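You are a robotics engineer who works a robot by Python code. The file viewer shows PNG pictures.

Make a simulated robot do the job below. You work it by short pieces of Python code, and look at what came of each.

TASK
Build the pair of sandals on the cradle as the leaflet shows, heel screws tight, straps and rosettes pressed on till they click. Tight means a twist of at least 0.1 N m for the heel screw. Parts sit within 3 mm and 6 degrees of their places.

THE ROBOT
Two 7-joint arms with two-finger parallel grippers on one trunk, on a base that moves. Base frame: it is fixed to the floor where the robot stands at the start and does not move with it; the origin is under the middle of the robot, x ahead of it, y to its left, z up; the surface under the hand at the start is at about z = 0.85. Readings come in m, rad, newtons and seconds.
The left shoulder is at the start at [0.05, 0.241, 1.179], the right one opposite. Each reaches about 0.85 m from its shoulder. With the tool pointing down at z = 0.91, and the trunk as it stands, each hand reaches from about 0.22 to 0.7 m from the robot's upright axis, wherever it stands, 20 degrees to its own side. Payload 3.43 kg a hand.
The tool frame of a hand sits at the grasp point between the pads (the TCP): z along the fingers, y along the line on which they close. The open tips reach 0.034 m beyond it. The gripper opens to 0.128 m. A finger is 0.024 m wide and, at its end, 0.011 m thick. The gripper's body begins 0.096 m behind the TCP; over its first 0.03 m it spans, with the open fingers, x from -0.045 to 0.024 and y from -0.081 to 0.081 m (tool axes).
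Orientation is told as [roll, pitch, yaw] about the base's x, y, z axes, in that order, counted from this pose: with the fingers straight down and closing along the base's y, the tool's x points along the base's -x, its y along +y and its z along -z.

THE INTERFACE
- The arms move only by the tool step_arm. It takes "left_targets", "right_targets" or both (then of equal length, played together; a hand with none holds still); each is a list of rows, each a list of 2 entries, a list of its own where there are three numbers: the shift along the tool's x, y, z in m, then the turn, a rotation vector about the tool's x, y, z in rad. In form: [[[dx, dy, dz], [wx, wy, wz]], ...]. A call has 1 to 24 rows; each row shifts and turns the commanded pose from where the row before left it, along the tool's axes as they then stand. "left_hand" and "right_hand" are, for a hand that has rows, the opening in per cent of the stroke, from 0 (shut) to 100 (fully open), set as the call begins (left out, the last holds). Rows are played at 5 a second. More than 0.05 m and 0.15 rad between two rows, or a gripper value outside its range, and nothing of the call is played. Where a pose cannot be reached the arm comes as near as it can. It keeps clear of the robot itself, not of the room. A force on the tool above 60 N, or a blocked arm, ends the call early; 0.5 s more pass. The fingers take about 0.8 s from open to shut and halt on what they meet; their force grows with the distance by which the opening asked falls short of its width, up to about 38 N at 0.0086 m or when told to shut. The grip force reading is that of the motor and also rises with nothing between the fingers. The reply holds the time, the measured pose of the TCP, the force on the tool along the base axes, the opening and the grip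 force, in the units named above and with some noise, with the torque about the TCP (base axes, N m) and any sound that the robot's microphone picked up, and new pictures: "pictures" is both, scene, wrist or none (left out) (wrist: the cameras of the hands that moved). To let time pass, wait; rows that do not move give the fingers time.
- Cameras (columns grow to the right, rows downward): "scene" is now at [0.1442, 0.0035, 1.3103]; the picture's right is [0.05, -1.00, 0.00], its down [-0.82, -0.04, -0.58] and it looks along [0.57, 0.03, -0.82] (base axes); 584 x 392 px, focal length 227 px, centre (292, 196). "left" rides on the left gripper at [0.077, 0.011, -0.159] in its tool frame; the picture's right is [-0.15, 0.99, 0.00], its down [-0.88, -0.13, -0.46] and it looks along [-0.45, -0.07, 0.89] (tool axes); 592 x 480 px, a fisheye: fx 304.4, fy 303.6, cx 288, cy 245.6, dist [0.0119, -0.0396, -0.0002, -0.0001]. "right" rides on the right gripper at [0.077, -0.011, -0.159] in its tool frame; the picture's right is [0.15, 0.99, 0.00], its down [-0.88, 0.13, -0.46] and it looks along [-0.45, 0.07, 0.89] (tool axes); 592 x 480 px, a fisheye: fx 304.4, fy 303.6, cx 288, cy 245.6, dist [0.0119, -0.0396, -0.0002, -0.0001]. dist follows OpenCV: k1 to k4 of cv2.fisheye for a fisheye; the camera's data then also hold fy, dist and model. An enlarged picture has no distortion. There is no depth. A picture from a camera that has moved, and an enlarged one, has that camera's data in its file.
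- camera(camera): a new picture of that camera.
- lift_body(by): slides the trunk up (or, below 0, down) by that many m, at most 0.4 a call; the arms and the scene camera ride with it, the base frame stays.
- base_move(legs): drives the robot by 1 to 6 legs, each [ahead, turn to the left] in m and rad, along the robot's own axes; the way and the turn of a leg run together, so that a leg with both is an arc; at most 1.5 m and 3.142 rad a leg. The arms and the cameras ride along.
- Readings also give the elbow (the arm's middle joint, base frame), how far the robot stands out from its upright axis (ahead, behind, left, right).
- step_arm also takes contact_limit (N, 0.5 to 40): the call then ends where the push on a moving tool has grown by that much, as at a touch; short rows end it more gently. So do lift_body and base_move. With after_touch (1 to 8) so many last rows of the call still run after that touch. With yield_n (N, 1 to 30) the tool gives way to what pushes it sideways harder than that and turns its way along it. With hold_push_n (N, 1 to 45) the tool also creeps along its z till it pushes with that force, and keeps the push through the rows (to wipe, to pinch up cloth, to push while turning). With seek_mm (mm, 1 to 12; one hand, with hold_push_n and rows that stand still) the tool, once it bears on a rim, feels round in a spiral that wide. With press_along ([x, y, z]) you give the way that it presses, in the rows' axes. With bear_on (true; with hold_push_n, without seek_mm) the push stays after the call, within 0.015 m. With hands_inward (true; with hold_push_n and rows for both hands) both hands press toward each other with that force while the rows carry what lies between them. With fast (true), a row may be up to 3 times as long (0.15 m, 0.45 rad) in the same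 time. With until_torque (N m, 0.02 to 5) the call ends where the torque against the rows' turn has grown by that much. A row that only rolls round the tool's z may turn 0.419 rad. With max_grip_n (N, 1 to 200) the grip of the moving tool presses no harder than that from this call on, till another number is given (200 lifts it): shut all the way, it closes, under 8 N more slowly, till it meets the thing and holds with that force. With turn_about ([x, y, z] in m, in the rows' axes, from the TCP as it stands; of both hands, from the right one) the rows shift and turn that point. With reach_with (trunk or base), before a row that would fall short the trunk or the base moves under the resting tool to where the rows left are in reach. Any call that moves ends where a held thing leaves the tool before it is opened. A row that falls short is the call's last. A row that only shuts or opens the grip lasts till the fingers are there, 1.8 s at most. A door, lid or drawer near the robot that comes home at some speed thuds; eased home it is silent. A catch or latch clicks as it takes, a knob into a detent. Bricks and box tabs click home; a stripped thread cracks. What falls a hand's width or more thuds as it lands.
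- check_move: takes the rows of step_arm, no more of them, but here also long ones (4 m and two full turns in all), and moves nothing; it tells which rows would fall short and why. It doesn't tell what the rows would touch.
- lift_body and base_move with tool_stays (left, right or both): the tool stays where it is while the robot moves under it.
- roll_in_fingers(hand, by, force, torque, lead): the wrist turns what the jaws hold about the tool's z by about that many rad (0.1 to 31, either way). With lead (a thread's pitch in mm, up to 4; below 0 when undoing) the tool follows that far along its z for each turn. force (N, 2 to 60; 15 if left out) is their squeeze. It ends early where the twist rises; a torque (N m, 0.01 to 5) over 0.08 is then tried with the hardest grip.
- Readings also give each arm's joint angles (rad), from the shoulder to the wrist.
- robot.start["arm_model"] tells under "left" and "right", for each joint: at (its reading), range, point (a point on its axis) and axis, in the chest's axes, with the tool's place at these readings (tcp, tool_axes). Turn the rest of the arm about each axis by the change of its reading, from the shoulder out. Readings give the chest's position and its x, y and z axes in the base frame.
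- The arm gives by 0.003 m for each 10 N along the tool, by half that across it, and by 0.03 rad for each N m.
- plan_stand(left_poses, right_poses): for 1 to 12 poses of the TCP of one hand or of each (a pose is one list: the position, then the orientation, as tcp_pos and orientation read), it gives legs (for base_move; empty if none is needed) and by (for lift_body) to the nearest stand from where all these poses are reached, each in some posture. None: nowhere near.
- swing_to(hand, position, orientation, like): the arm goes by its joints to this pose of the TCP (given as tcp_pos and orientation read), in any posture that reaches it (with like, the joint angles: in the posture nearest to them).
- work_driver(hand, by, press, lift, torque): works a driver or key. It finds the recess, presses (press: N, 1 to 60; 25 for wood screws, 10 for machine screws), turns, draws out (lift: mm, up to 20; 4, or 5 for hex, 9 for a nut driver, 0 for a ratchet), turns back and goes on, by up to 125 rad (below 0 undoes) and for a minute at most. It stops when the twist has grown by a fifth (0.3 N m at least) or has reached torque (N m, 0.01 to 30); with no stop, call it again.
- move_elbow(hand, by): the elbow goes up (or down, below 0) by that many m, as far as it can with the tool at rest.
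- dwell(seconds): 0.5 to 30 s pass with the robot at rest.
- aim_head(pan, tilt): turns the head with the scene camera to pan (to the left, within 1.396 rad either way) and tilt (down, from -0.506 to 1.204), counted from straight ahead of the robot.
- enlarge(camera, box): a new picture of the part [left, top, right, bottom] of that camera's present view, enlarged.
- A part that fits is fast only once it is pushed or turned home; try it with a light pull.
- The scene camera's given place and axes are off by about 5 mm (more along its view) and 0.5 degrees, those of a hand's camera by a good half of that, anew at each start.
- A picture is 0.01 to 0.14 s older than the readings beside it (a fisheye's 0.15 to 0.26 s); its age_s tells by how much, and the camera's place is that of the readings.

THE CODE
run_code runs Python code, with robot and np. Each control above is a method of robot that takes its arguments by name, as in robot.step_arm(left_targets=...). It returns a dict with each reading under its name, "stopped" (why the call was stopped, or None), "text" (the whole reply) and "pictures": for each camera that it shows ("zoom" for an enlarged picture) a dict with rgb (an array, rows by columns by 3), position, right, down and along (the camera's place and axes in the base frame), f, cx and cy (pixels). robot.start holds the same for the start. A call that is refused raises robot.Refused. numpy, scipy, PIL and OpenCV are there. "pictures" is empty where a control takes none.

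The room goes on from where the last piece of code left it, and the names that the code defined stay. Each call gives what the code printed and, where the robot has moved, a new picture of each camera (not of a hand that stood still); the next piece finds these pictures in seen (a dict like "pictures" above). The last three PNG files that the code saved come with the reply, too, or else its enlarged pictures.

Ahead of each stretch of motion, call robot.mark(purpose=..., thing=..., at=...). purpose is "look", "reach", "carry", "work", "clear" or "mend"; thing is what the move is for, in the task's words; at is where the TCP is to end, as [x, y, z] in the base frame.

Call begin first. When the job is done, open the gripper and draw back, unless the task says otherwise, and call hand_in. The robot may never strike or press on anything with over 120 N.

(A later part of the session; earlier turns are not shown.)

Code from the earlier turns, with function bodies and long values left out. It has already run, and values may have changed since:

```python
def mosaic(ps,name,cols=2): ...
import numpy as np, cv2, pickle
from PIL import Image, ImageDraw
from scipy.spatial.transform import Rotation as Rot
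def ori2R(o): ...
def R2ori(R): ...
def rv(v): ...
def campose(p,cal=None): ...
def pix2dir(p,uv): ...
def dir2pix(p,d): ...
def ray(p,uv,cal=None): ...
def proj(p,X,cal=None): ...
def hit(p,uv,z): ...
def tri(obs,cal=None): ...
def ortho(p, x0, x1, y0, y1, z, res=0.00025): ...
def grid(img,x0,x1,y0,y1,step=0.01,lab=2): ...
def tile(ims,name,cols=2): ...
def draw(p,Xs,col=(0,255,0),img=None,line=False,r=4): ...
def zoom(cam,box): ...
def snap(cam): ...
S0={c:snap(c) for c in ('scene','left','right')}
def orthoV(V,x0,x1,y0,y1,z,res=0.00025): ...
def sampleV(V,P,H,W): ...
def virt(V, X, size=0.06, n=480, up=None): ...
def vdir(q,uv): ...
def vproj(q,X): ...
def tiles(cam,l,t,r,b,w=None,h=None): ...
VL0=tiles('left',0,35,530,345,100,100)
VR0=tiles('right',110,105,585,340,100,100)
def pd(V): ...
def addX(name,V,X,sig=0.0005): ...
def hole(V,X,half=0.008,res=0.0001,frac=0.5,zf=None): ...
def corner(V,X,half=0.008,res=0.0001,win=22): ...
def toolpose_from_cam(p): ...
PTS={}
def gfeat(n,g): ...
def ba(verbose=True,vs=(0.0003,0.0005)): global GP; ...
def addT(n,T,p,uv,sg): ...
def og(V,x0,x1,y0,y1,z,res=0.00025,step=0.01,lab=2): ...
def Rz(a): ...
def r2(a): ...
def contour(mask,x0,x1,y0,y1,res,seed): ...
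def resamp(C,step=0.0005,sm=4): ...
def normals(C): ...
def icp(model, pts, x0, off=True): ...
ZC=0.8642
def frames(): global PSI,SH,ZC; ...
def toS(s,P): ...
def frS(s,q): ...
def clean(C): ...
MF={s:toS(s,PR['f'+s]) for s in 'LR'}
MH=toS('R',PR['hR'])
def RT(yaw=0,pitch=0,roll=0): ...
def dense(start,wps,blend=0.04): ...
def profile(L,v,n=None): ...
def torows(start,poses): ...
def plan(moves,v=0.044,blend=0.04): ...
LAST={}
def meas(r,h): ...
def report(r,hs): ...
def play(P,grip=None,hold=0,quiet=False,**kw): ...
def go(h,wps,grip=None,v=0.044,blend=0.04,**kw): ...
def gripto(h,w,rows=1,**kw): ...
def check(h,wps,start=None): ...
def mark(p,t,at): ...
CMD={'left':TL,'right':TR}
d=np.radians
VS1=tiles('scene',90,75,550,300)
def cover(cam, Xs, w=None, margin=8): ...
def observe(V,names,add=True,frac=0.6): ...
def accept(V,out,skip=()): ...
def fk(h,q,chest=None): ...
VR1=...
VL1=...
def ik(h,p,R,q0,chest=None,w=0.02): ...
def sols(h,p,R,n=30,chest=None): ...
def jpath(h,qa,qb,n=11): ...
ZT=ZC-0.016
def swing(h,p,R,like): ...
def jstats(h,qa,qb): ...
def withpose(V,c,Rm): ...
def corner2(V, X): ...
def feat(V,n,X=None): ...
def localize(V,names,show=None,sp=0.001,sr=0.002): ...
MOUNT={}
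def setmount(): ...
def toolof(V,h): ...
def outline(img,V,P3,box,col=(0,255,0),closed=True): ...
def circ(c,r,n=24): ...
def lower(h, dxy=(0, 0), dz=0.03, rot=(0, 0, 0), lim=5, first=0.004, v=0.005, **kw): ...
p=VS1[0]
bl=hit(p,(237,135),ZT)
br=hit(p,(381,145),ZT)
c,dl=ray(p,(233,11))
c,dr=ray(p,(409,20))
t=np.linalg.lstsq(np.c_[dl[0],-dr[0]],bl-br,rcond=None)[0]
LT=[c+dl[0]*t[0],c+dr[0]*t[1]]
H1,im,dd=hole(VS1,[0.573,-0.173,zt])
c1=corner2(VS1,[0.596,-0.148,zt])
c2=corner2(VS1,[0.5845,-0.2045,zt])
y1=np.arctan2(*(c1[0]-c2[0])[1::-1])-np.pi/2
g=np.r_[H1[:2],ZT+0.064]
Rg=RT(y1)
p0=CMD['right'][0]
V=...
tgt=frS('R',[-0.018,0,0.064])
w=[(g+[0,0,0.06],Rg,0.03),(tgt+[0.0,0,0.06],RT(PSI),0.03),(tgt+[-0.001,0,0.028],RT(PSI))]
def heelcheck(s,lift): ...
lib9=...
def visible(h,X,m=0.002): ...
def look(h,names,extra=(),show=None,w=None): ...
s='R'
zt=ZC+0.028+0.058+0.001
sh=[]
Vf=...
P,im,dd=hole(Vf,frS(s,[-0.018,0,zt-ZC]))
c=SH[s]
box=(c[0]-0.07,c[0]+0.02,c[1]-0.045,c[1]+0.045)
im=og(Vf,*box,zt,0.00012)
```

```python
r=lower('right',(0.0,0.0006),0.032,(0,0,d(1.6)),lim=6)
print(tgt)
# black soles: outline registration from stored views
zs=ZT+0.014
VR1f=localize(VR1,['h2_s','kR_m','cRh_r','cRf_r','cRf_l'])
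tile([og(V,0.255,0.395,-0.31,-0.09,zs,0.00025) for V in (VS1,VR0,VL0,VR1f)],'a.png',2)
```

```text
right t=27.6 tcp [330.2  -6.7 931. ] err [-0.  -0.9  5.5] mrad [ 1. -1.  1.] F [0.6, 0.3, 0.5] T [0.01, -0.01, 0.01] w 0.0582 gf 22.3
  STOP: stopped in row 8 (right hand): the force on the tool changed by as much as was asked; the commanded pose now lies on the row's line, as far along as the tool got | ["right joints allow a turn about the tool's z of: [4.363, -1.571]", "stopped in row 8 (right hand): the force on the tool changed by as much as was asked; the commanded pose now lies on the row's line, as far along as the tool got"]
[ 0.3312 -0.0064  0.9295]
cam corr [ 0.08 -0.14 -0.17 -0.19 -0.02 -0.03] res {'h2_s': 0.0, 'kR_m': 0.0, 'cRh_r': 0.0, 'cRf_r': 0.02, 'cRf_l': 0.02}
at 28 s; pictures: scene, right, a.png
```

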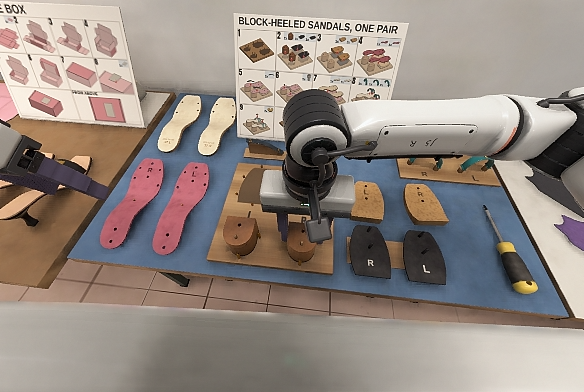

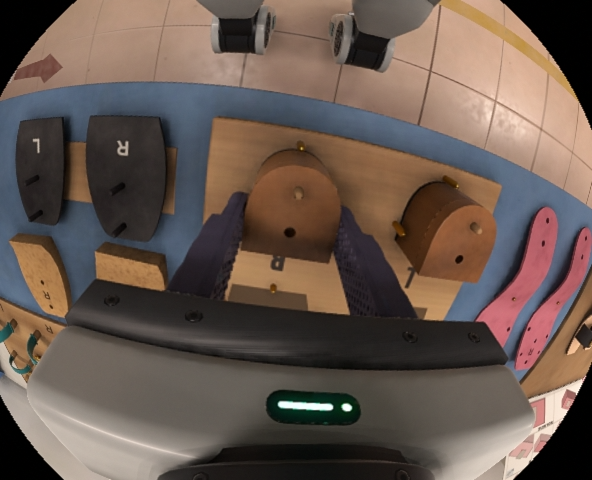

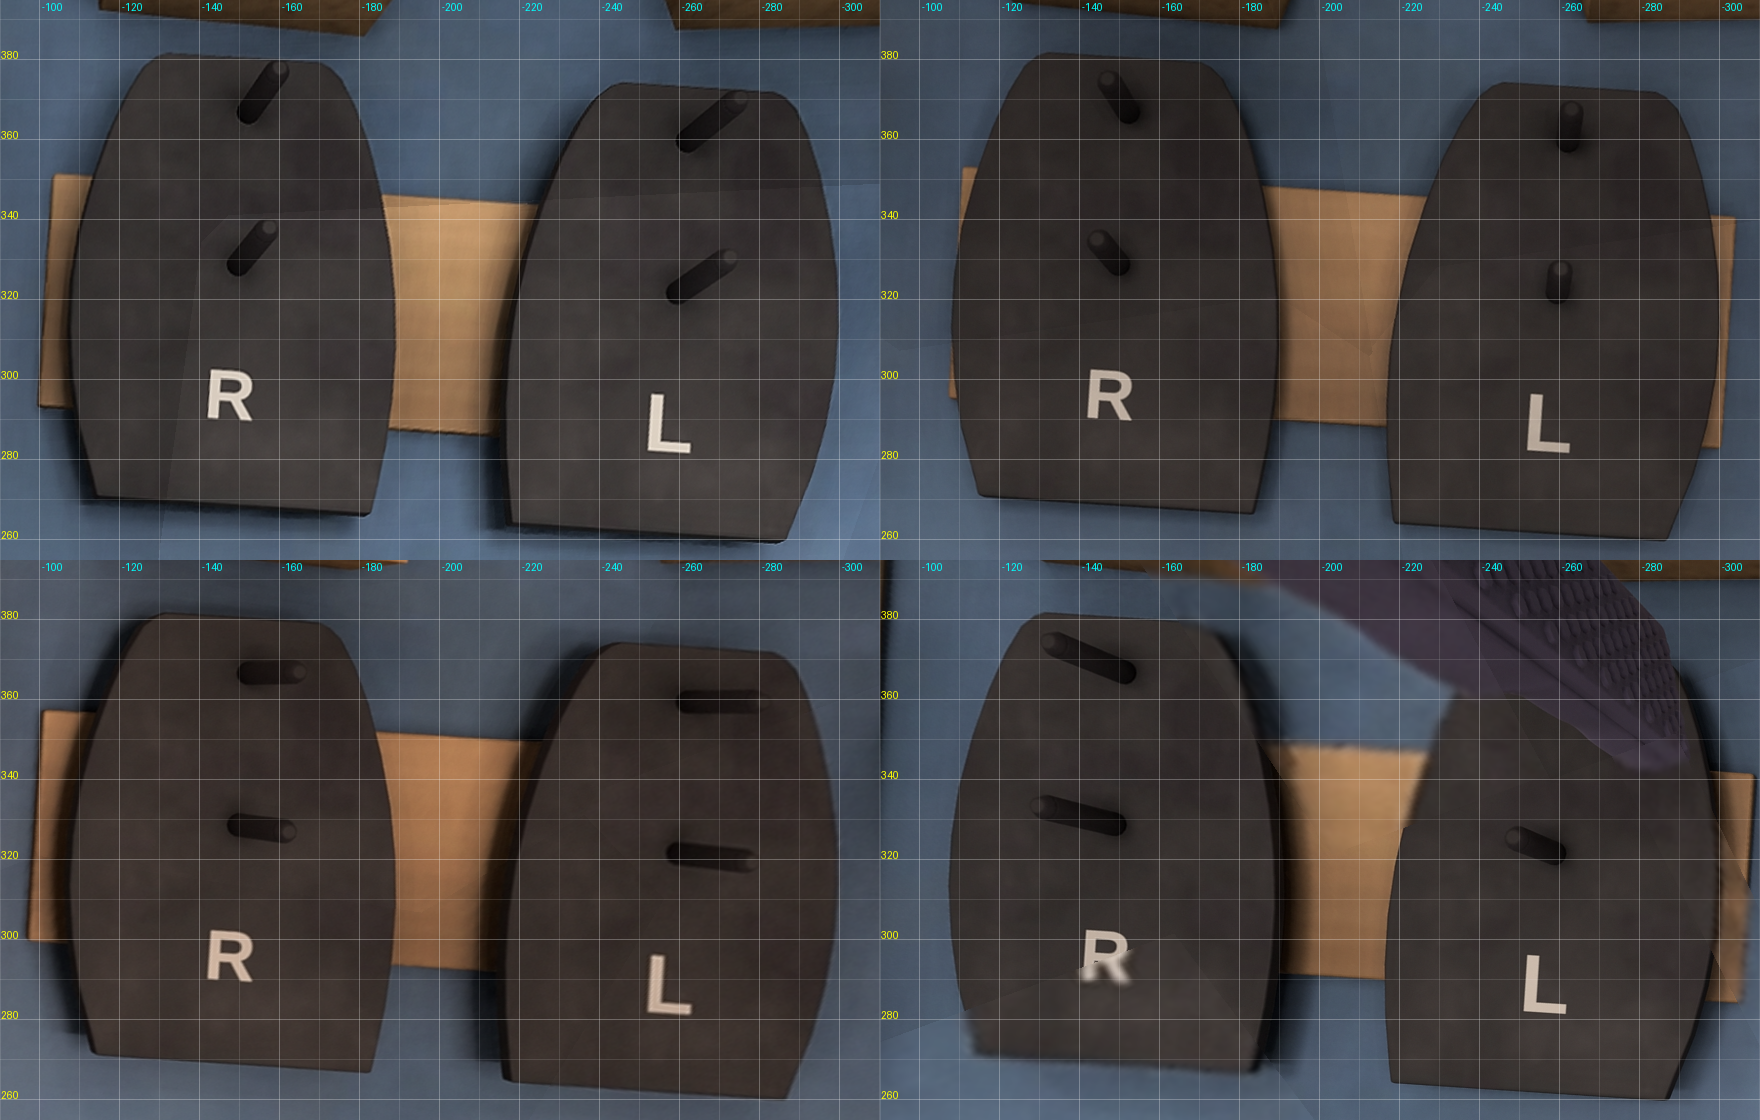

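```python
def release(h,w,up,thing,side=(0,0),**kw):
    p,R=CMD[h];e=p+[side[0],side[1],up];mark('clear',thing,e)
    gripto(h,w,quiet=True);return go(h,[(e,R)],quiet=True,**kw)
SOLE={'R':np.array([0.3285,-0.1496,ZT+0.014]),'L':np.array([0.3214,-0.2595,ZT+0.014])}
release('right',0.076,0.05,'heel',(0,-0.002))
s='R';g=SOLE[s]+[0,0,0.005+0.034-0.001];Rg=RT(PSI)
mark('reach','black sole R',g)
p0=CMD['right'][0]
go('right',[(p0+[0,-0.06,0.012],Rg),(g+[0,0,0.05],Rg,0.03),(g,Rg)],grip=0.066,hold=0,quiet=True)
gripto('right',0,max_grip_n=25)
```

```text
right t=33.5 tcp [ 327.8 -149.8  902.4] err [-0.7 -0.2  0.9] mrad [-2.  4. -1.] F [0.2, 0.5, 0.1] T [0.0, 0.01, -0.01] w 0.0047 gf 25.3
  STOP: None | ["right joints allow a turn about the tool's z of: [4.712, -1.396]"]
at 34 s; pictures: scene, right
```

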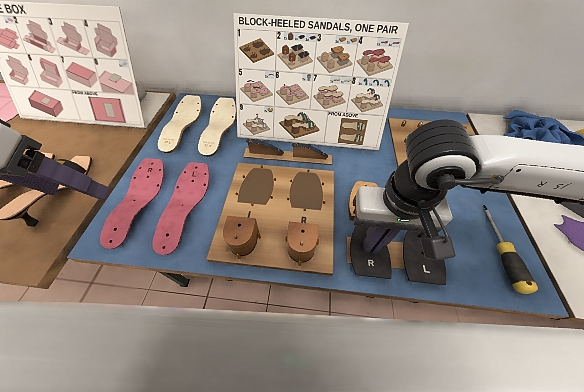

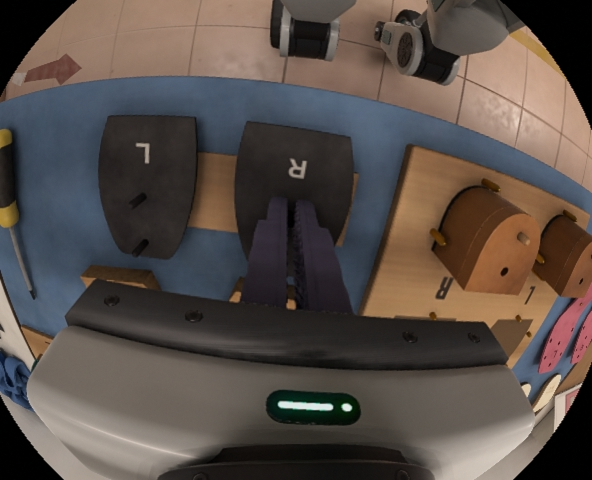

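```python
def solecheck(s,zt,names):
    sh=[];Vf=look('right',names,[frS(s,[u,w_,zt-ZC]) for u,w_ in ((.068,.035),(.068,-.035),(.10,.041),(.10,-.041),(.14,.04),(.14,-.04),(.17,.03),(.17,-.03))],sh)
    c=frS(s,[0.12,0,0]);box=(c[0]-0.068,c[0]+0.068,c[1]-0.06,c[1]+0.06)
    im=og(Vf,*box,zt,0.00015);outline(im,Vf,frS(s,np.c_[MF[s],0*MF[s][:,0]]),box)
    Image.fromarray(im).save('a.png');tile(sh,'b.png',8);return Vf
tgt=frS(s,[0.1278,0,0.0035+0.039]);mark('carry','black sole R',tgt)
go('right',[(g+[0,0,0.035],Rg,0.025),([0.44,-0.11,g[2]+0.045],Rg),(tgt+[0,0,0.035],Rg,0.02),(tgt+[0,0,0.016],Rg)],hold=2)
Vf=solecheck(s,ZC+0.0035+0.016,['kL_m','kL_t','kR_m','kR_t','cLf_l','cLf_r','pL_s','pL_d','pL_m'])
```

```text
right t=35.6 tcp [475.6 -16.2 923. ] err [-1.1 -0.2 -1. ] mrad [-2.  4. -1.] F [-0.7, 0.1, -0.9] T [-0.01, -0.02, 0.06] w 0.0047 gf 25.2
  STOP: None | ["right joints allow a turn about the tool's z of: [4.887, -1.047]"]
cam corr [ 1.39  0.44  0.1   1.18  0.66 -0.27] res {'kL_m': 0.06, 'kL_t': 0.08, 'kR_m': 0.06, 'kR_t': 0.05, 'cLf_l': 0.01, 'cLf_r': 0.08, 'pL_m': 0.03}
tool-cmd [-0.69 -1.31  0.51] mrad [-2.5  2.4 -0.2]
at 36 s; pictures: scene, right, a.png, b.png
```

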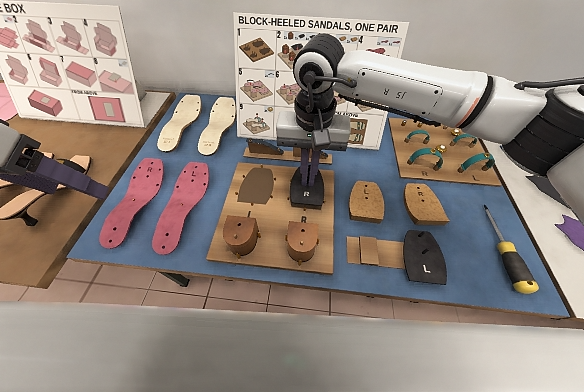

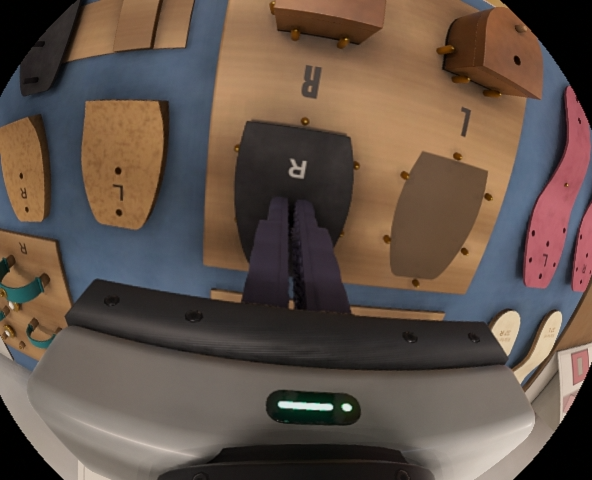

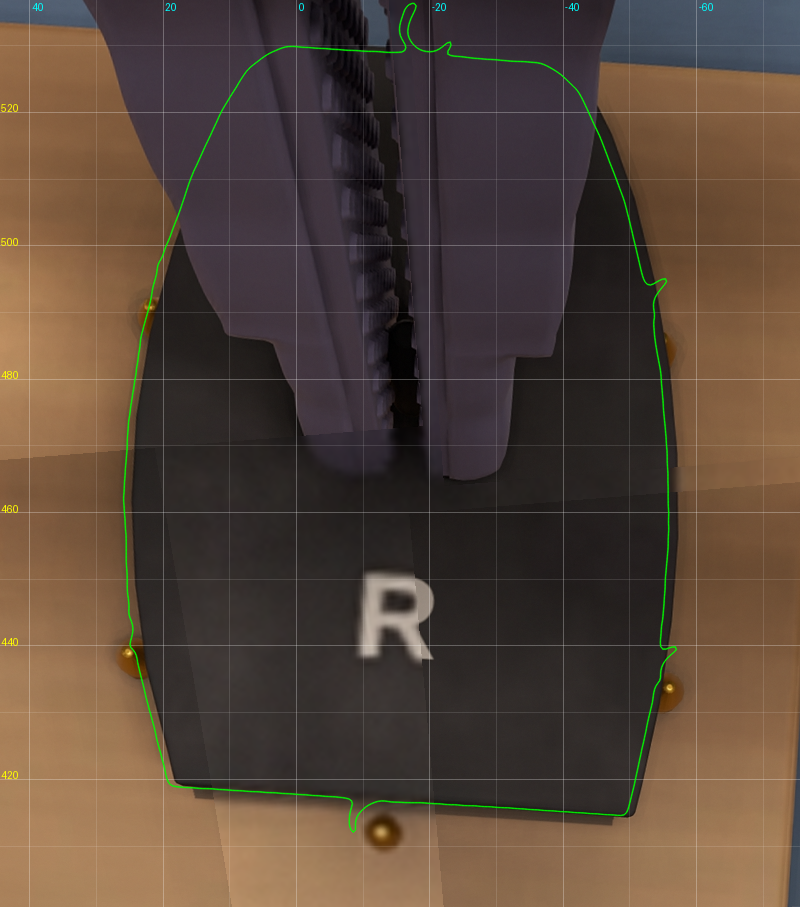

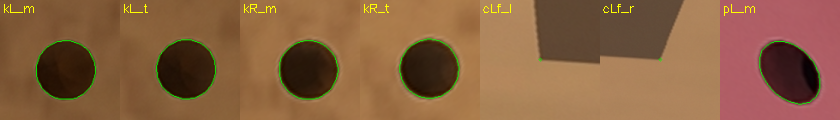

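```python
r=lower('right',(0.0,0.0013),0.019,(0,0,0.002),lim=4,first=0.003,v=0.004)
print(tgt)
if r['stopped'] and abs(r['right_tcp_pos'][2]-tgt[2])<0.0026:
    p0,R_=CMD['right'];mark('clear','black sole R',p0+[0,0,0.04]);gripto('right',0.026,quiet=True)
    s='L';g=SOLE[s]+[0,0,0.038];mark('reach','black sole L',g)
    go('right',[(p0+[0,0,0.045],Rg,0.02),([0.42,-0.13,0.955],Rg),(g+[0,0,0.045],Rg,0.025),(g,Rg)],quiet=True)
    gripto('right',0)
```

```text
right t=37.6 tcp [477.4 -14.4 906.7] err [0.7 0.3 1.7] mrad [-2.  4. -3.] F [0.8, 0.1, -0.5] T [0.01, -0.01, 0.0] w 0.0047 gf 24.7
  STOP: stopped in row 6 (right hand): the force on the tool changed by as much as was asked; the commanded pose now lies on the row's line, as far along as the tool got | ["right joints allow a turn about the tool's z of: [5.061, -1.047]", "stopped in row 6 (right hand): the force on the tool changed by as much as was asked; the commanded pose now lies on the row's line, as far along as the tool got"]
[ 0.4767 -0.016   0.908 ]
right t=42.2 tcp [ 321.3 -260.1  900.3] err [-0.1 -0.6 -1.2] mrad [-2.  4. -1.] F [-0.7, -0.3, 0.3] T [0.03, 0.01, -0.01] w 0.0045 gf 26.3
  STOP: None | ["right joints allow a turn about the tool's z of: [4.887, -1.047]"]
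at 42 s; pictures: scene, right
```

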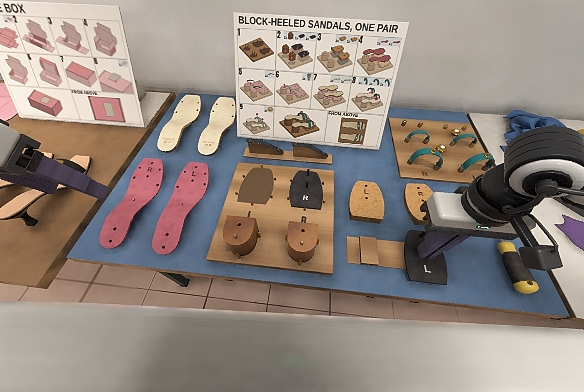

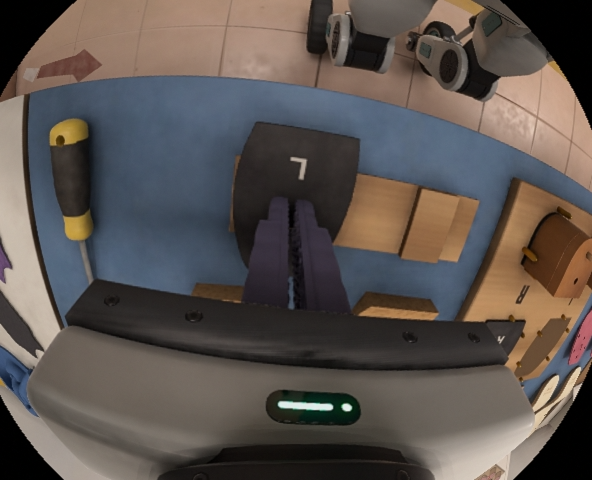

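```python
tgt=frS(s,[0.1278,0,0.0035+0.038]);mark('carry','black sole L',tgt)
go('right',[(g+[0,0,0.04],Rg,0.025),([0.46,-0.12,g[2]+0.052],Rg),(tgt+[0,0,0.045],Rg,0.02),(tgt+[0,0.001,0.016],Rg)],hold=2)
Vf=solecheck(s,ZC+0.0035+0.016,['kL_m','kL_t','kR_m','kR_t','pL_s','pL_d','pL_m','pL_t','pR_m'])
Vs=cover('scene',[frS('R',[u,w_,0]) for u in (.07,.12,.18) for w_ in (-.04,.04)])
c=frS('R',[0.12,0,0]);box=(c[0]-0.068,c[0]+0.068,c[1]-0.06,c[1]+0.06)
im=og(Vs,*box,ZC+0.0035,0.00015);outline(im,Vs,frS('R',np.c_[MF['R'],0*MF['R'][:,0]]),box);Image.fromarray(im).save('c.png')
```

```text
right t=45.3 tcp [484.6 108.9 920.7] err [-0.2  0.5 -2.3] mrad [-2.  4. -1.] F [1.4, -0.9, 0.1] T [0.01, -0.01, -0.01] w 0.0047 gf 22.8
  STOP: None | ["right joints allow a turn about the tool's z of: [4.887, -1.047]"]
cam corr [ 1.1   0.28  0.3  -0.19  0.59  0.31] res {'kL_m': 0.02, 'kL_t': 0.02, 'pL_s': 0.05, 'pL_m': 0.05, 'pL_t': 0.05, 'pR_m': 0.04}
tool-cmd [ 0.27 -0.28  0.17] mrad [-1.4  2.8 -0.1]
at 45 s; pictures: scene, right, a.png, b.png, c.png
```

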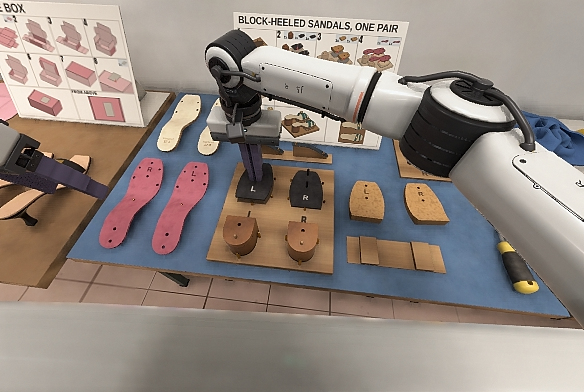

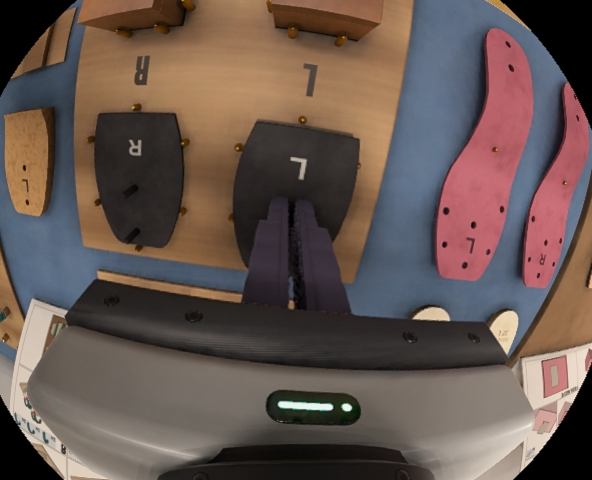

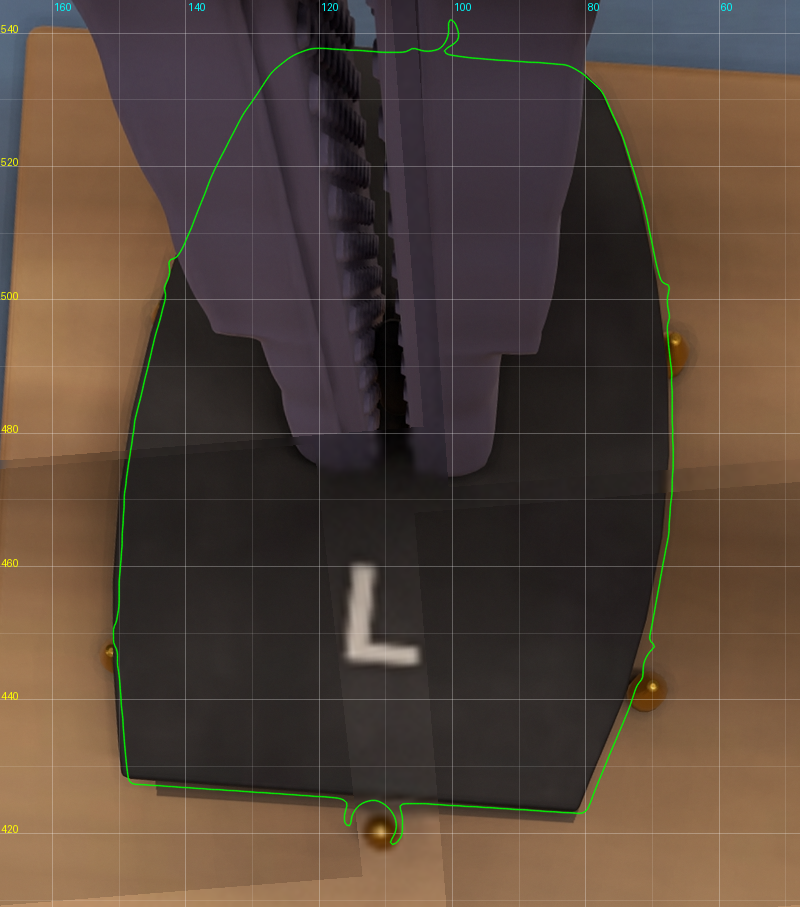

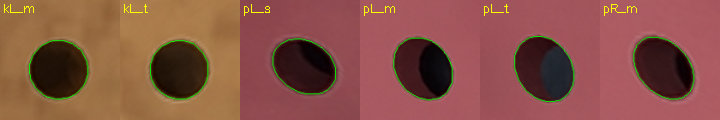

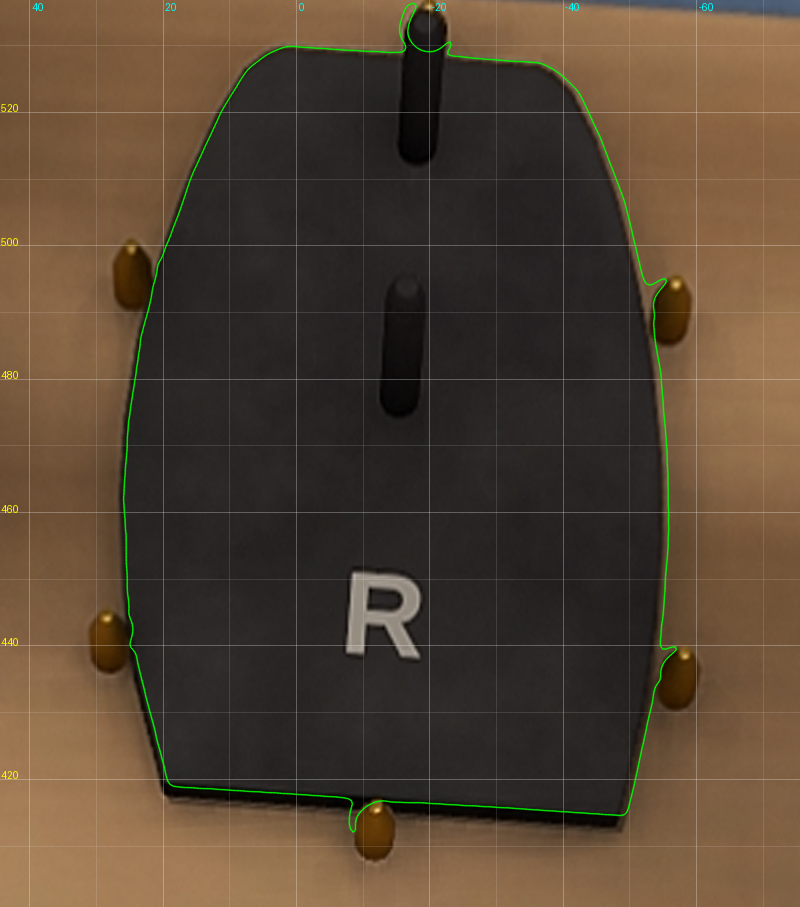

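```python
r=lower('right',(-0.0005,-0.0007),0.019,(0,0,0.003),lim=4,first=0.003,v=0.004)
print(tgt)
def corkgrip(s):
    m,t=PTS['k%s_m'%s],PTS['k%s_t'%s];a=np.arctan2(*(t-m)[1::-1]);sg=1 if s=='L' else -1
    return np.r_[m[:2]+r2(a)@[-0.0148,-0.0004*sg],ZT+0.036],RT(a-sg*d(5))
if r['stopped'] and abs(r['right_tcp_pos'][2]-tgt[2])<0.0026:
    p0,R_=CMD['right'];mark('clear','black sole L',p0+[0,0,0.04]);gripto('right',0.03,quiet=True)
    s='L';g,Rg=corkgrip(s);mark('reach','cork platform L',g)
    go('right',[(p0+[0,0,0.045],R_,0.02),(g+[0,0,0.05],Rg,0.025),(g,Rg)],grip=0.098,quiet=True)
    gripto('right',0,max_grip_n=20)
```

```text
right t=47.3 tcp [483.3 106.6 906.1] err [-1.  -1.1  2.1] mrad [-2.  4. -4.] F [-0.4, -0.6, 1.4] T [0.05, 0.0, 0.0] w 0.0047 gf 22.8
  STOP: stopped in row 6 (right hand): the force on the tool changed by as much as was asked; the commanded pose now lies on the row's line, as far along as the tool got | ["right joints allow a turn about the tool's z of: [4.887, -1.047]", "stopped in row 6 (right hand): the force on the tool changed by as much as was asked; the commanded pose now lies on the row's line, as far along as the tool got"]
[0.4848 0.1074 0.907 ]
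right t=52.0 tcp [ 441.5 -161.7  886.8] err [-0.1 -0.9  1.3] mrad [-0. -1.  1.] F [-0.6, 0.1, 0.6] T [0.0, -0.02, -0.02] w 0.0809 gf 18.2
  STOP: None | ["right joints allow a turn about the tool's z of: [4.887, -1.047]"]
at 52 s; pictures: scene, right
```

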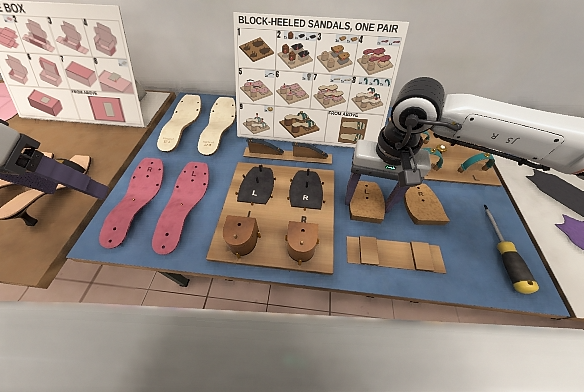

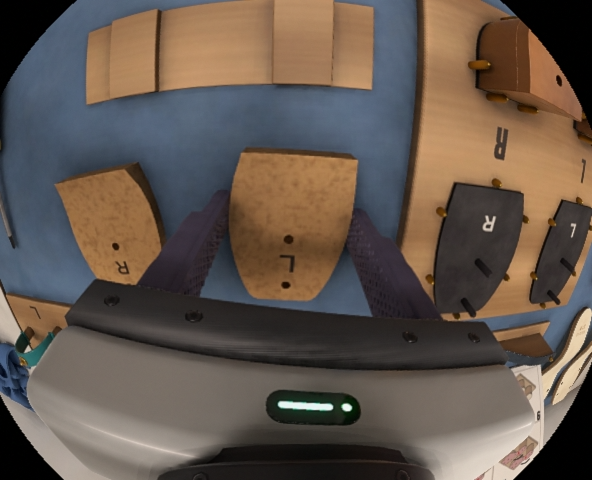

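```python
Vs=cover('scene',[frS(k,[u,w_,0.01]) for k in 'LR' for u in (.07,.12,.18) for w_ in (-.04,.04)])
zp=ZC+0.024
ims=[]
for k in 'LR':
    c=frS(k,[0.147,0,0]);box=(c[0]-0.035,c[0]+0.035,c[1]-0.02,c[1]+0.02)
    for z in (ZC+0.0035,zp):
        im=np.clip(orthoV(Vs,*box,z,0.0001).astype(float)*2.2,0,255).astype(np.uint8);im=grid(im,*box,0.005,2)
        for u in (0.1278,0.1658): outline(im,Vs,circ(frS(k,[u,0,0]),0.00275),box)
        ims.append(im)
tile(ims,'c.png',4)
def corktarget(s,off=(0,0)):
    sg=1 if s=='L' else -1
    return frS(s,[0.113+off[0],-0.0004*sg+off[1],0.0035+0.036]),RT(PSI-sg*d(5))
def corkcheck(s,lift):
    zt=ZC+0.0035+0.012+lift;sh=[]
    Xs=[frS(s,[u,0,zt-ZC]) for u in (.1278,.1658)]
    Vf=look('right',['kR_m','kR_t','pL_s','pL_d','pL_m','pL_t','pR_m','pR_s'][(0 if s=='L' else 2):],Xs,sh)
    for X in Xs:
        P,im,dd=hole(Vf,X,half=0.008);print('hole',np.round(toS(s,P)*1000,2),round(dd*1000,2));sh.append(cv2.resize(im,(120,120)))
    tile(sh,'b.png',8);return Vf
tgt,Rt=corktarget(s);mark('carry','cork platform L',tgt)
go('right',[(g+[0,0,0.06],Rg,0.03),(tgt+[0,0,0.045],Rt,0.02),(tgt+[0,0,0.026],Rt)],hold=2)
Vf=corkcheck(s,0.026+0.0005)
```

```text
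right t=54.6 tcp [469.6 107.5 930.6] err [-0.4 -0.5 -0.4] mrad [ 2. -1.  1.] F [0.5, 0.9, 0.4] T [-0.04, -0.01, 0.0] w 0.0805 gf 17.9
  STOP: None | ["right joints allow a turn about the tool's z of: [4.712, -1.222]"]
cam corr [ 0.29 -0.02  1.44  0.57  1.1  -1.12] res {'pL_s': 0.03, 'pL_d': 0.04, 'pL_m': 0.05, 'pL_t': 0.02, 'pR_m': 0.02}
tool-cmd [-0.83 -1.01  1.71] mrad [ 0.6 -1.   0. ]
hole [126.82  -1.4   42.  ] 6.75
hole [164.59  -1.38  42.  ] 6.77
at 55 s; pictures: scene, right, c.png, b.png
```

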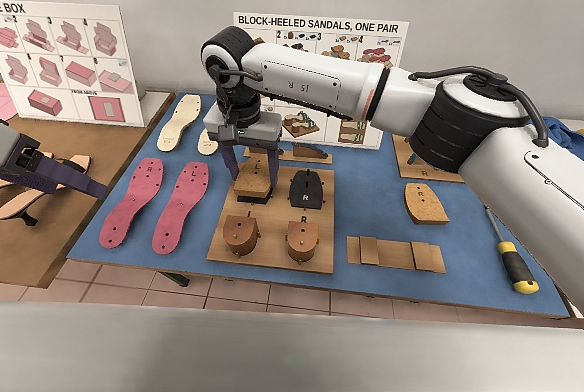

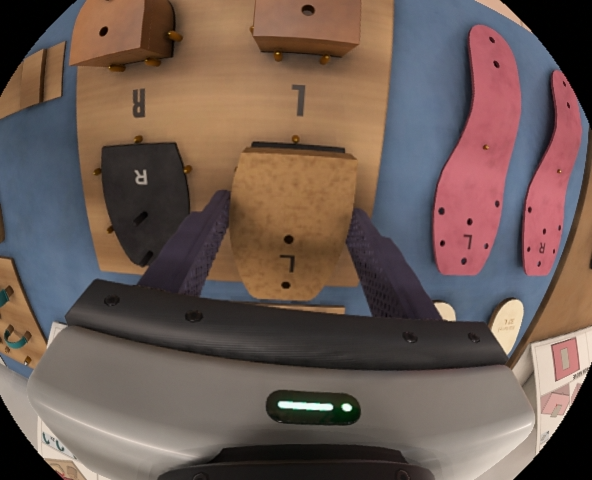

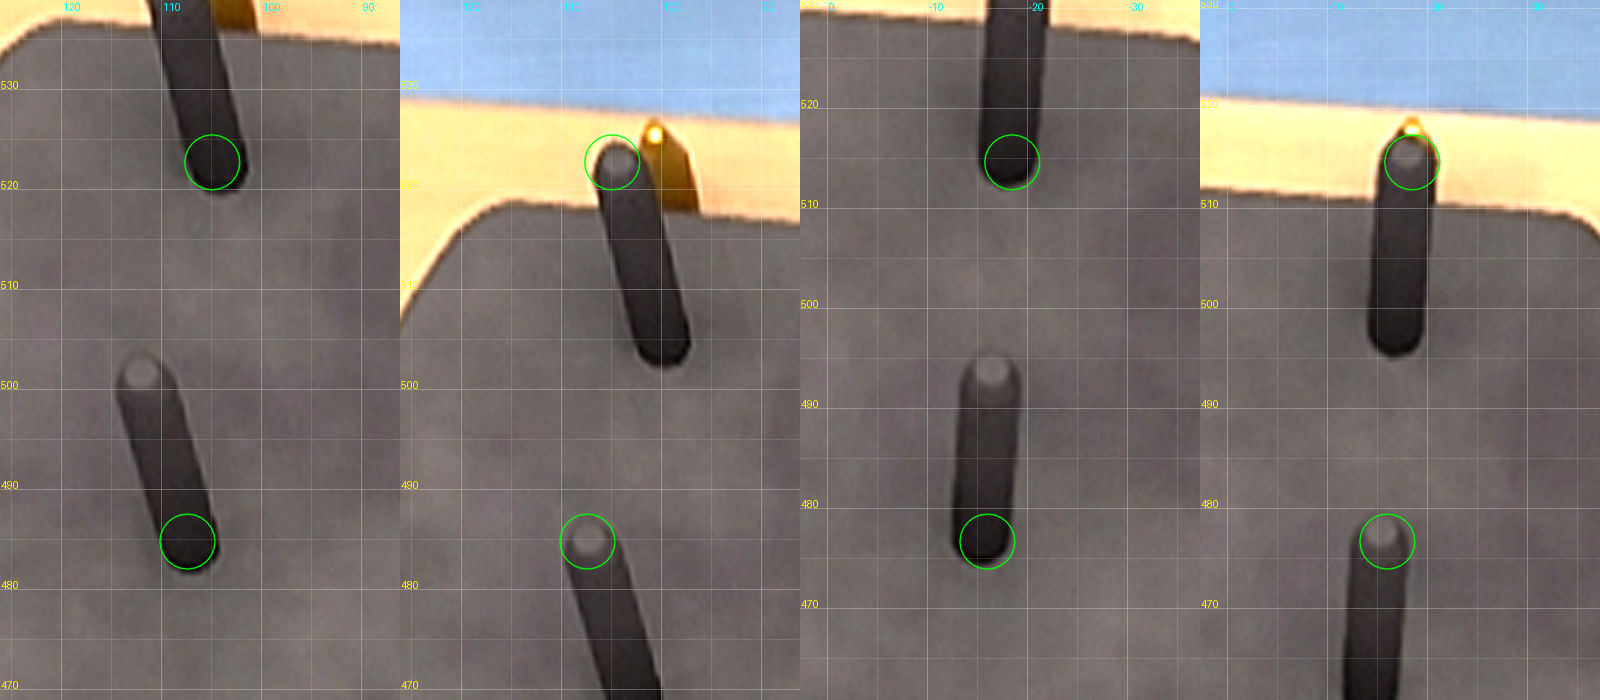

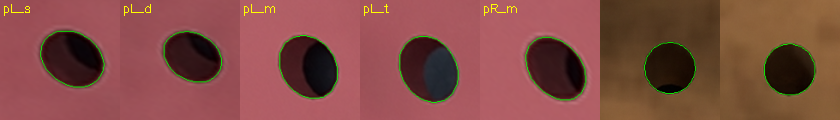

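```python
r=lower('right',r2(PSI)@[0.0004,0.0013],0.029,(0,0,-0.011),lim=5,first=0.003)
print(tgt)
if r['stopped'] and abs(r['right_tcp_pos'][2]-tgt[2])<0.003:
    p0,R_=CMD['right'];mark('clear','cork platform L',p0+[0,0,0.04]);gripto('right',0.098,quiet=True)
    s='R';g,Rg=corkgrip(s);mark('reach','cork platform R',g)
    go('right',[(p0+[0,0,0.05],R_,0.02),(g+[0,0,0.06],Rg,0.025),(g,Rg)],quiet=True)
    gripto('right',0)
```

```text
right t=57.0 tcp [470.8 108.8 905.9] err [ 0.3 -0.5  3.9] mrad [ 1. -0.  5.] F [0.7, 0.4, 0.9] T [-0.06, 0.02, 0.03] w 0.0805 gf 17.9
  STOP: stopped in row 8 (right hand): the force on the tool changed by as much as was asked; the commanded pose now lies on the row's line, as far along as the tool got | ["right joints allow a turn about the tool's z of: [4.887, -1.222]", "stopped in row 8 (right hand): the force on the tool changed by as much as was asked; the commanded pose now lies on the row's line, as far along as the tool got"]
[0.47  0.108 0.905]
right t=62.4 tcp [ 440.1 -298.1  885.1] err [-0.9 -0.9 -0.4] mrad [-2.  3.  4.] F [0.1, -0.1, 0.9] T [-0.01, -0.04, -0.01] w 0.0811 gf 18.6
  STOP: None | ["right joints allow a turn about the tool's z of: [5.411, -0.524]"]
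at 62 s; pictures: scene, right
```

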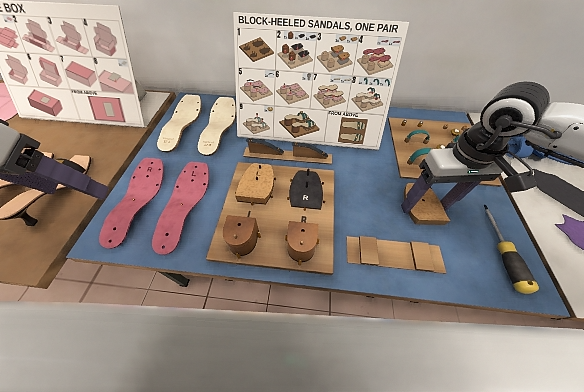

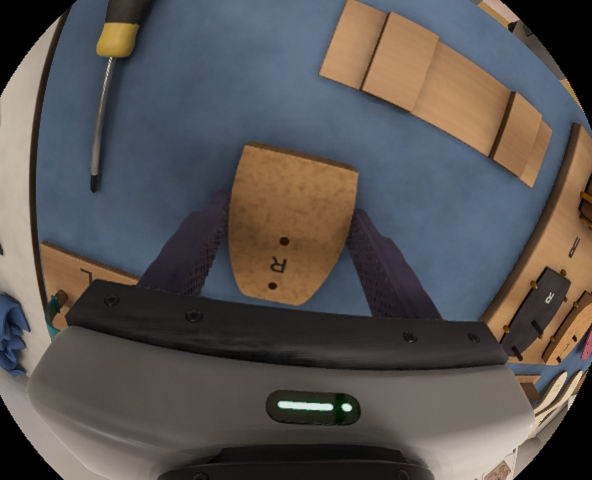

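```python
VR4=tiles('right',55,0,165,215,110,110)
tgt,Rt=corktarget(s,(0,0.0005));mark('carry','cork platform R',tgt)
go('right',[(g+[0,0,0.055],Rg,0.03),(tgt+[0,0,0.045],Rt,0.02),(tgt+[0.0003,0.0008,0.026],Rt)],hold=2)
def addref(n,V,X,**kw):
    P,im,dd=hole(V,X,**kw);PTS[n]=P;return im
Vs=cover('scene',[frS(k,[-0.018,0,0.058]) for k in 'LR'])
ims=[addref('h%s_s'%k,Vs,frS(k,[-0.018,0,0.058])) for k in 'LR'];print([toS(k,PTS['h%s_s'%k])*1000 for k in 'LR']);tile(ims,'a.png')
zt=ZC+0.0035+0.012+0.026;sh=[]
Xs=[frS(s,[u,0,zt-ZC]) for u in (.1278,.1658)]
Vf=look('right',['hL_s','hR_s','pL_s','pL_d','pL_m','pL_t','pR_m'],Xs,sh)
for X in Xs:
    P,im,dd=hole(Vf,X,half=0.008);print('hole',np.round(toS(s,P)*1000,2),round(dd*1000,2));sh.append(cv2.resize(im,(120,120)))
tile(sh,'b.png',8)
```

```text
right t=64.9 tcp [461.3 -13.  929.9] err [-1.   0.3 -1.1] mrad [ 4. -3.  0.] F [0.5, -0.3, -0.3] T [-0.01, 0.05, -0.02] w 0.0811 gf 18.4
  STOP: None | ["right joints allow a turn about the tool's z of: [4.887, -1.047]"]
[array([-19.1896,   0.0571,  58.    ]), array([-18.0886,   0.0497,  58.    ])]
cam corr [-0.45  0.43  0.96 -1.03 -0.46 -0.25] res {'hL_s': 0.23, 'hR_s': 0.09, 'pL_m': 0.09, 'pL_t': 0.08, 'pR_m': 0.06}
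tool-cmd [-1.11 -0.7   0.65] mrad [ 2.5 -2.1 -1.1]
hole [128.42   0.84  41.5 ] 6.79
hole [166.39   0.77  41.5 ] 6.81
at 65 s; pictures: scene, right, a.png, b.png
```

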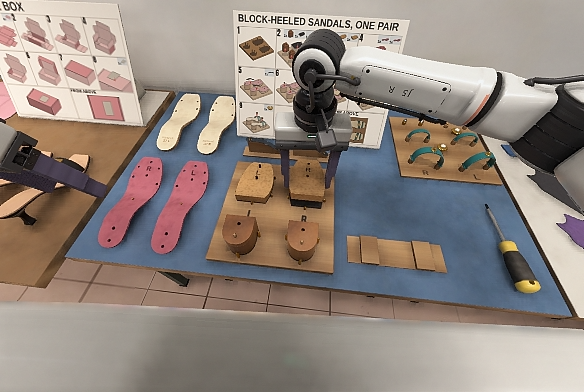

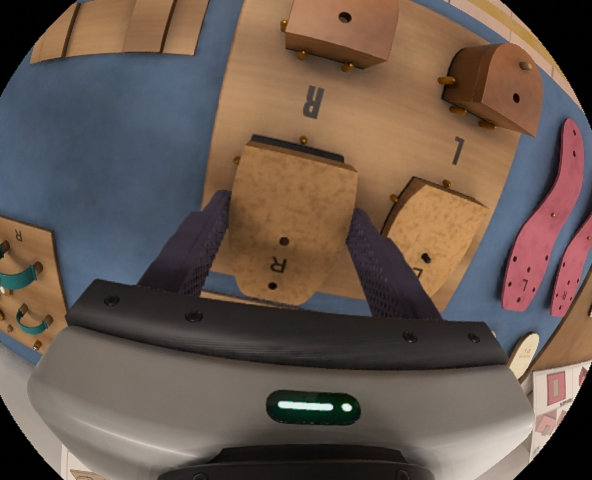

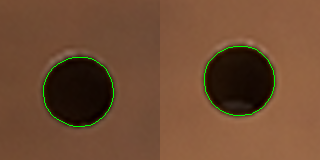

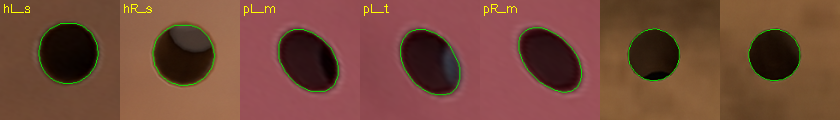

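```python
r=lower('right',r2(PSI)@[-0.0006,-0.0002],0.029,(0,0,0),lim=5,first=0.003)
print(tgt)
if r['stopped'] and abs(r['right_tcp_pos'][2]-tgt[2])<0.003:
    p0,R_=CMD['right'];e=np.array([0.50,-0.27,1.0]);mark('clear','cork platform R',e);gripto('right',0.098,quiet=True)
    go('right',[(p0+[0,0,0.07],R_,0.04),(e,RT(d(-30)))],hold=2)
# insole side profile
def side(V,x0,x1,z0,z1,yf,res=0.0002):
    W=int((x1-x0)/res);H=int((z1-z0)/res);X,Z=np.meshgrid(x0+(np.arange(W)+.5)*res,z1-(np.arange(H)+.5)*res)
    im=sampleV(V,np.c_[X.ravel(),yf(X).ravel(),Z.ravel()],H,W);I=Image.fromarray(im);dr=ImageDraw.Draw(I,'RGBA')
    for x in np.arange(np.ceil(x0*100),x1*100)/100: dr.line([((x-x0)/res,0),((x-x0)/res,H)],fill=(255,255,255,50));dr.text(((x-x0)/res+2,0),'%d'%round(x*1000))
    for z in np.arange(np.ceil(z0*100),z1*100)/100: dr.line([(0,(z1-z)/res),(W,(z1-z)/res)],fill=(255,255,255,50));dr.text((0,(z1-z)/res),'%d'%round(z*1000))
    return np.array(I)
def insframe(s):
    # rigid fit of the hole pattern: shoe frame (u,w,height of top face) -> world
    sg=1 if s=='L' else -1
    M=HM(s);A=np.array([M[n] for n in M]);B=np.array([PTS['p%s_%s'%(s,n)] for n in M])
    R,_=Rot.align_vectors(B-B.mean(0),A-A.mean(0));R=R.as_matrix();t=B.mean(0)-R@A.mean(0)
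    print(s,'fit',np.abs(A@R.T+t-B).max()*1000,np.degrees(Rot.from_matrix(R).as_euler('xyz')));return t,R
TI=0.0035
def HM(s):
    sg=1 if s=='L' else -1;zh=0.058+TI;zf=zh-0.0425
    o,i=('l','r') if s=='L' else ('r','l')
    return {'d':[-.045,0,zh],'s':[-.018,0,zh],'m':[.1278,0,zf],'t':[.1658,0,zf],o+'f':[.1498,sg*.0258,zf],i+'f':[.1498,-sg*.0282,zf],o+'r':[.1069,sg*.0335,zf],i+'r':[.1208,-sg*.0336,zf]}
IF={s:insframe(s) for s in 'LR'}
VL1f=localize(VL1,['pR_d','pR_s','pR_m','pR_t','pR_lf','pR_rr','pL_d','pL_s'])
tile([og(V,0.29,0.56,0.23,0.45,0.862,0.00028) for V in (VL1f,VL0)],'a.png',2)
```

```text
right t=67.2 tcp [461.7 -13.5 904.8] err [-0.  -0.1  2.8] mrad [ 4. -3.  0.] F [0.5, -0.5, 1.5] T [-0.04, 0.01, 0.0] w 0.0811 gf 18.9
  STOP: stopped in row 8 (right hand): the force on the tool changed by as much as was asked; the commanded pose now lies on the row's line, as far along as the tool got | ["right joints allow a turn about the tool's z of: [5.061, -1.047]", "stopped in row 8 (right hand): the force on the tool changed by as much as was asked; the commanded pose now lies on the row's line, as far along as the tool got"]
[ 0.462  -0.0141  0.905 ]
right t=70.4 tcp [ 500.8 -271.5 1000. ] err [ 0.8 -1.5  0. ] mrad [-1. -0.  5.] F [0.5, -0.2, 0.2] T [-0.02, 0.0, -0.01] w 0.0978 gf 0.0
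  STOP: None | ["right joints allow a turn about the tool's z of: [4.887, -1.047]"]
L fit 0.14877033881388613 [ -0.0427 -15.4804  -3.7118]
R fit 0.21512533464468353 [  0.0109 -15.4919  -3.7578]
cam corr [-0.07  0.05 -0.33  0.05  0.24 -0.16] res {'pR_d': 0.03, 'pR_s': 0.0, 'pR_m': 0.02, 'pR_t': 0.04, 'pR_lf': 0.01, 'pR_rr': 0.01, 'pL_d': 0.01, 'pL_s': 0.02}
at 70 s; pictures: scene, right, a.png
```

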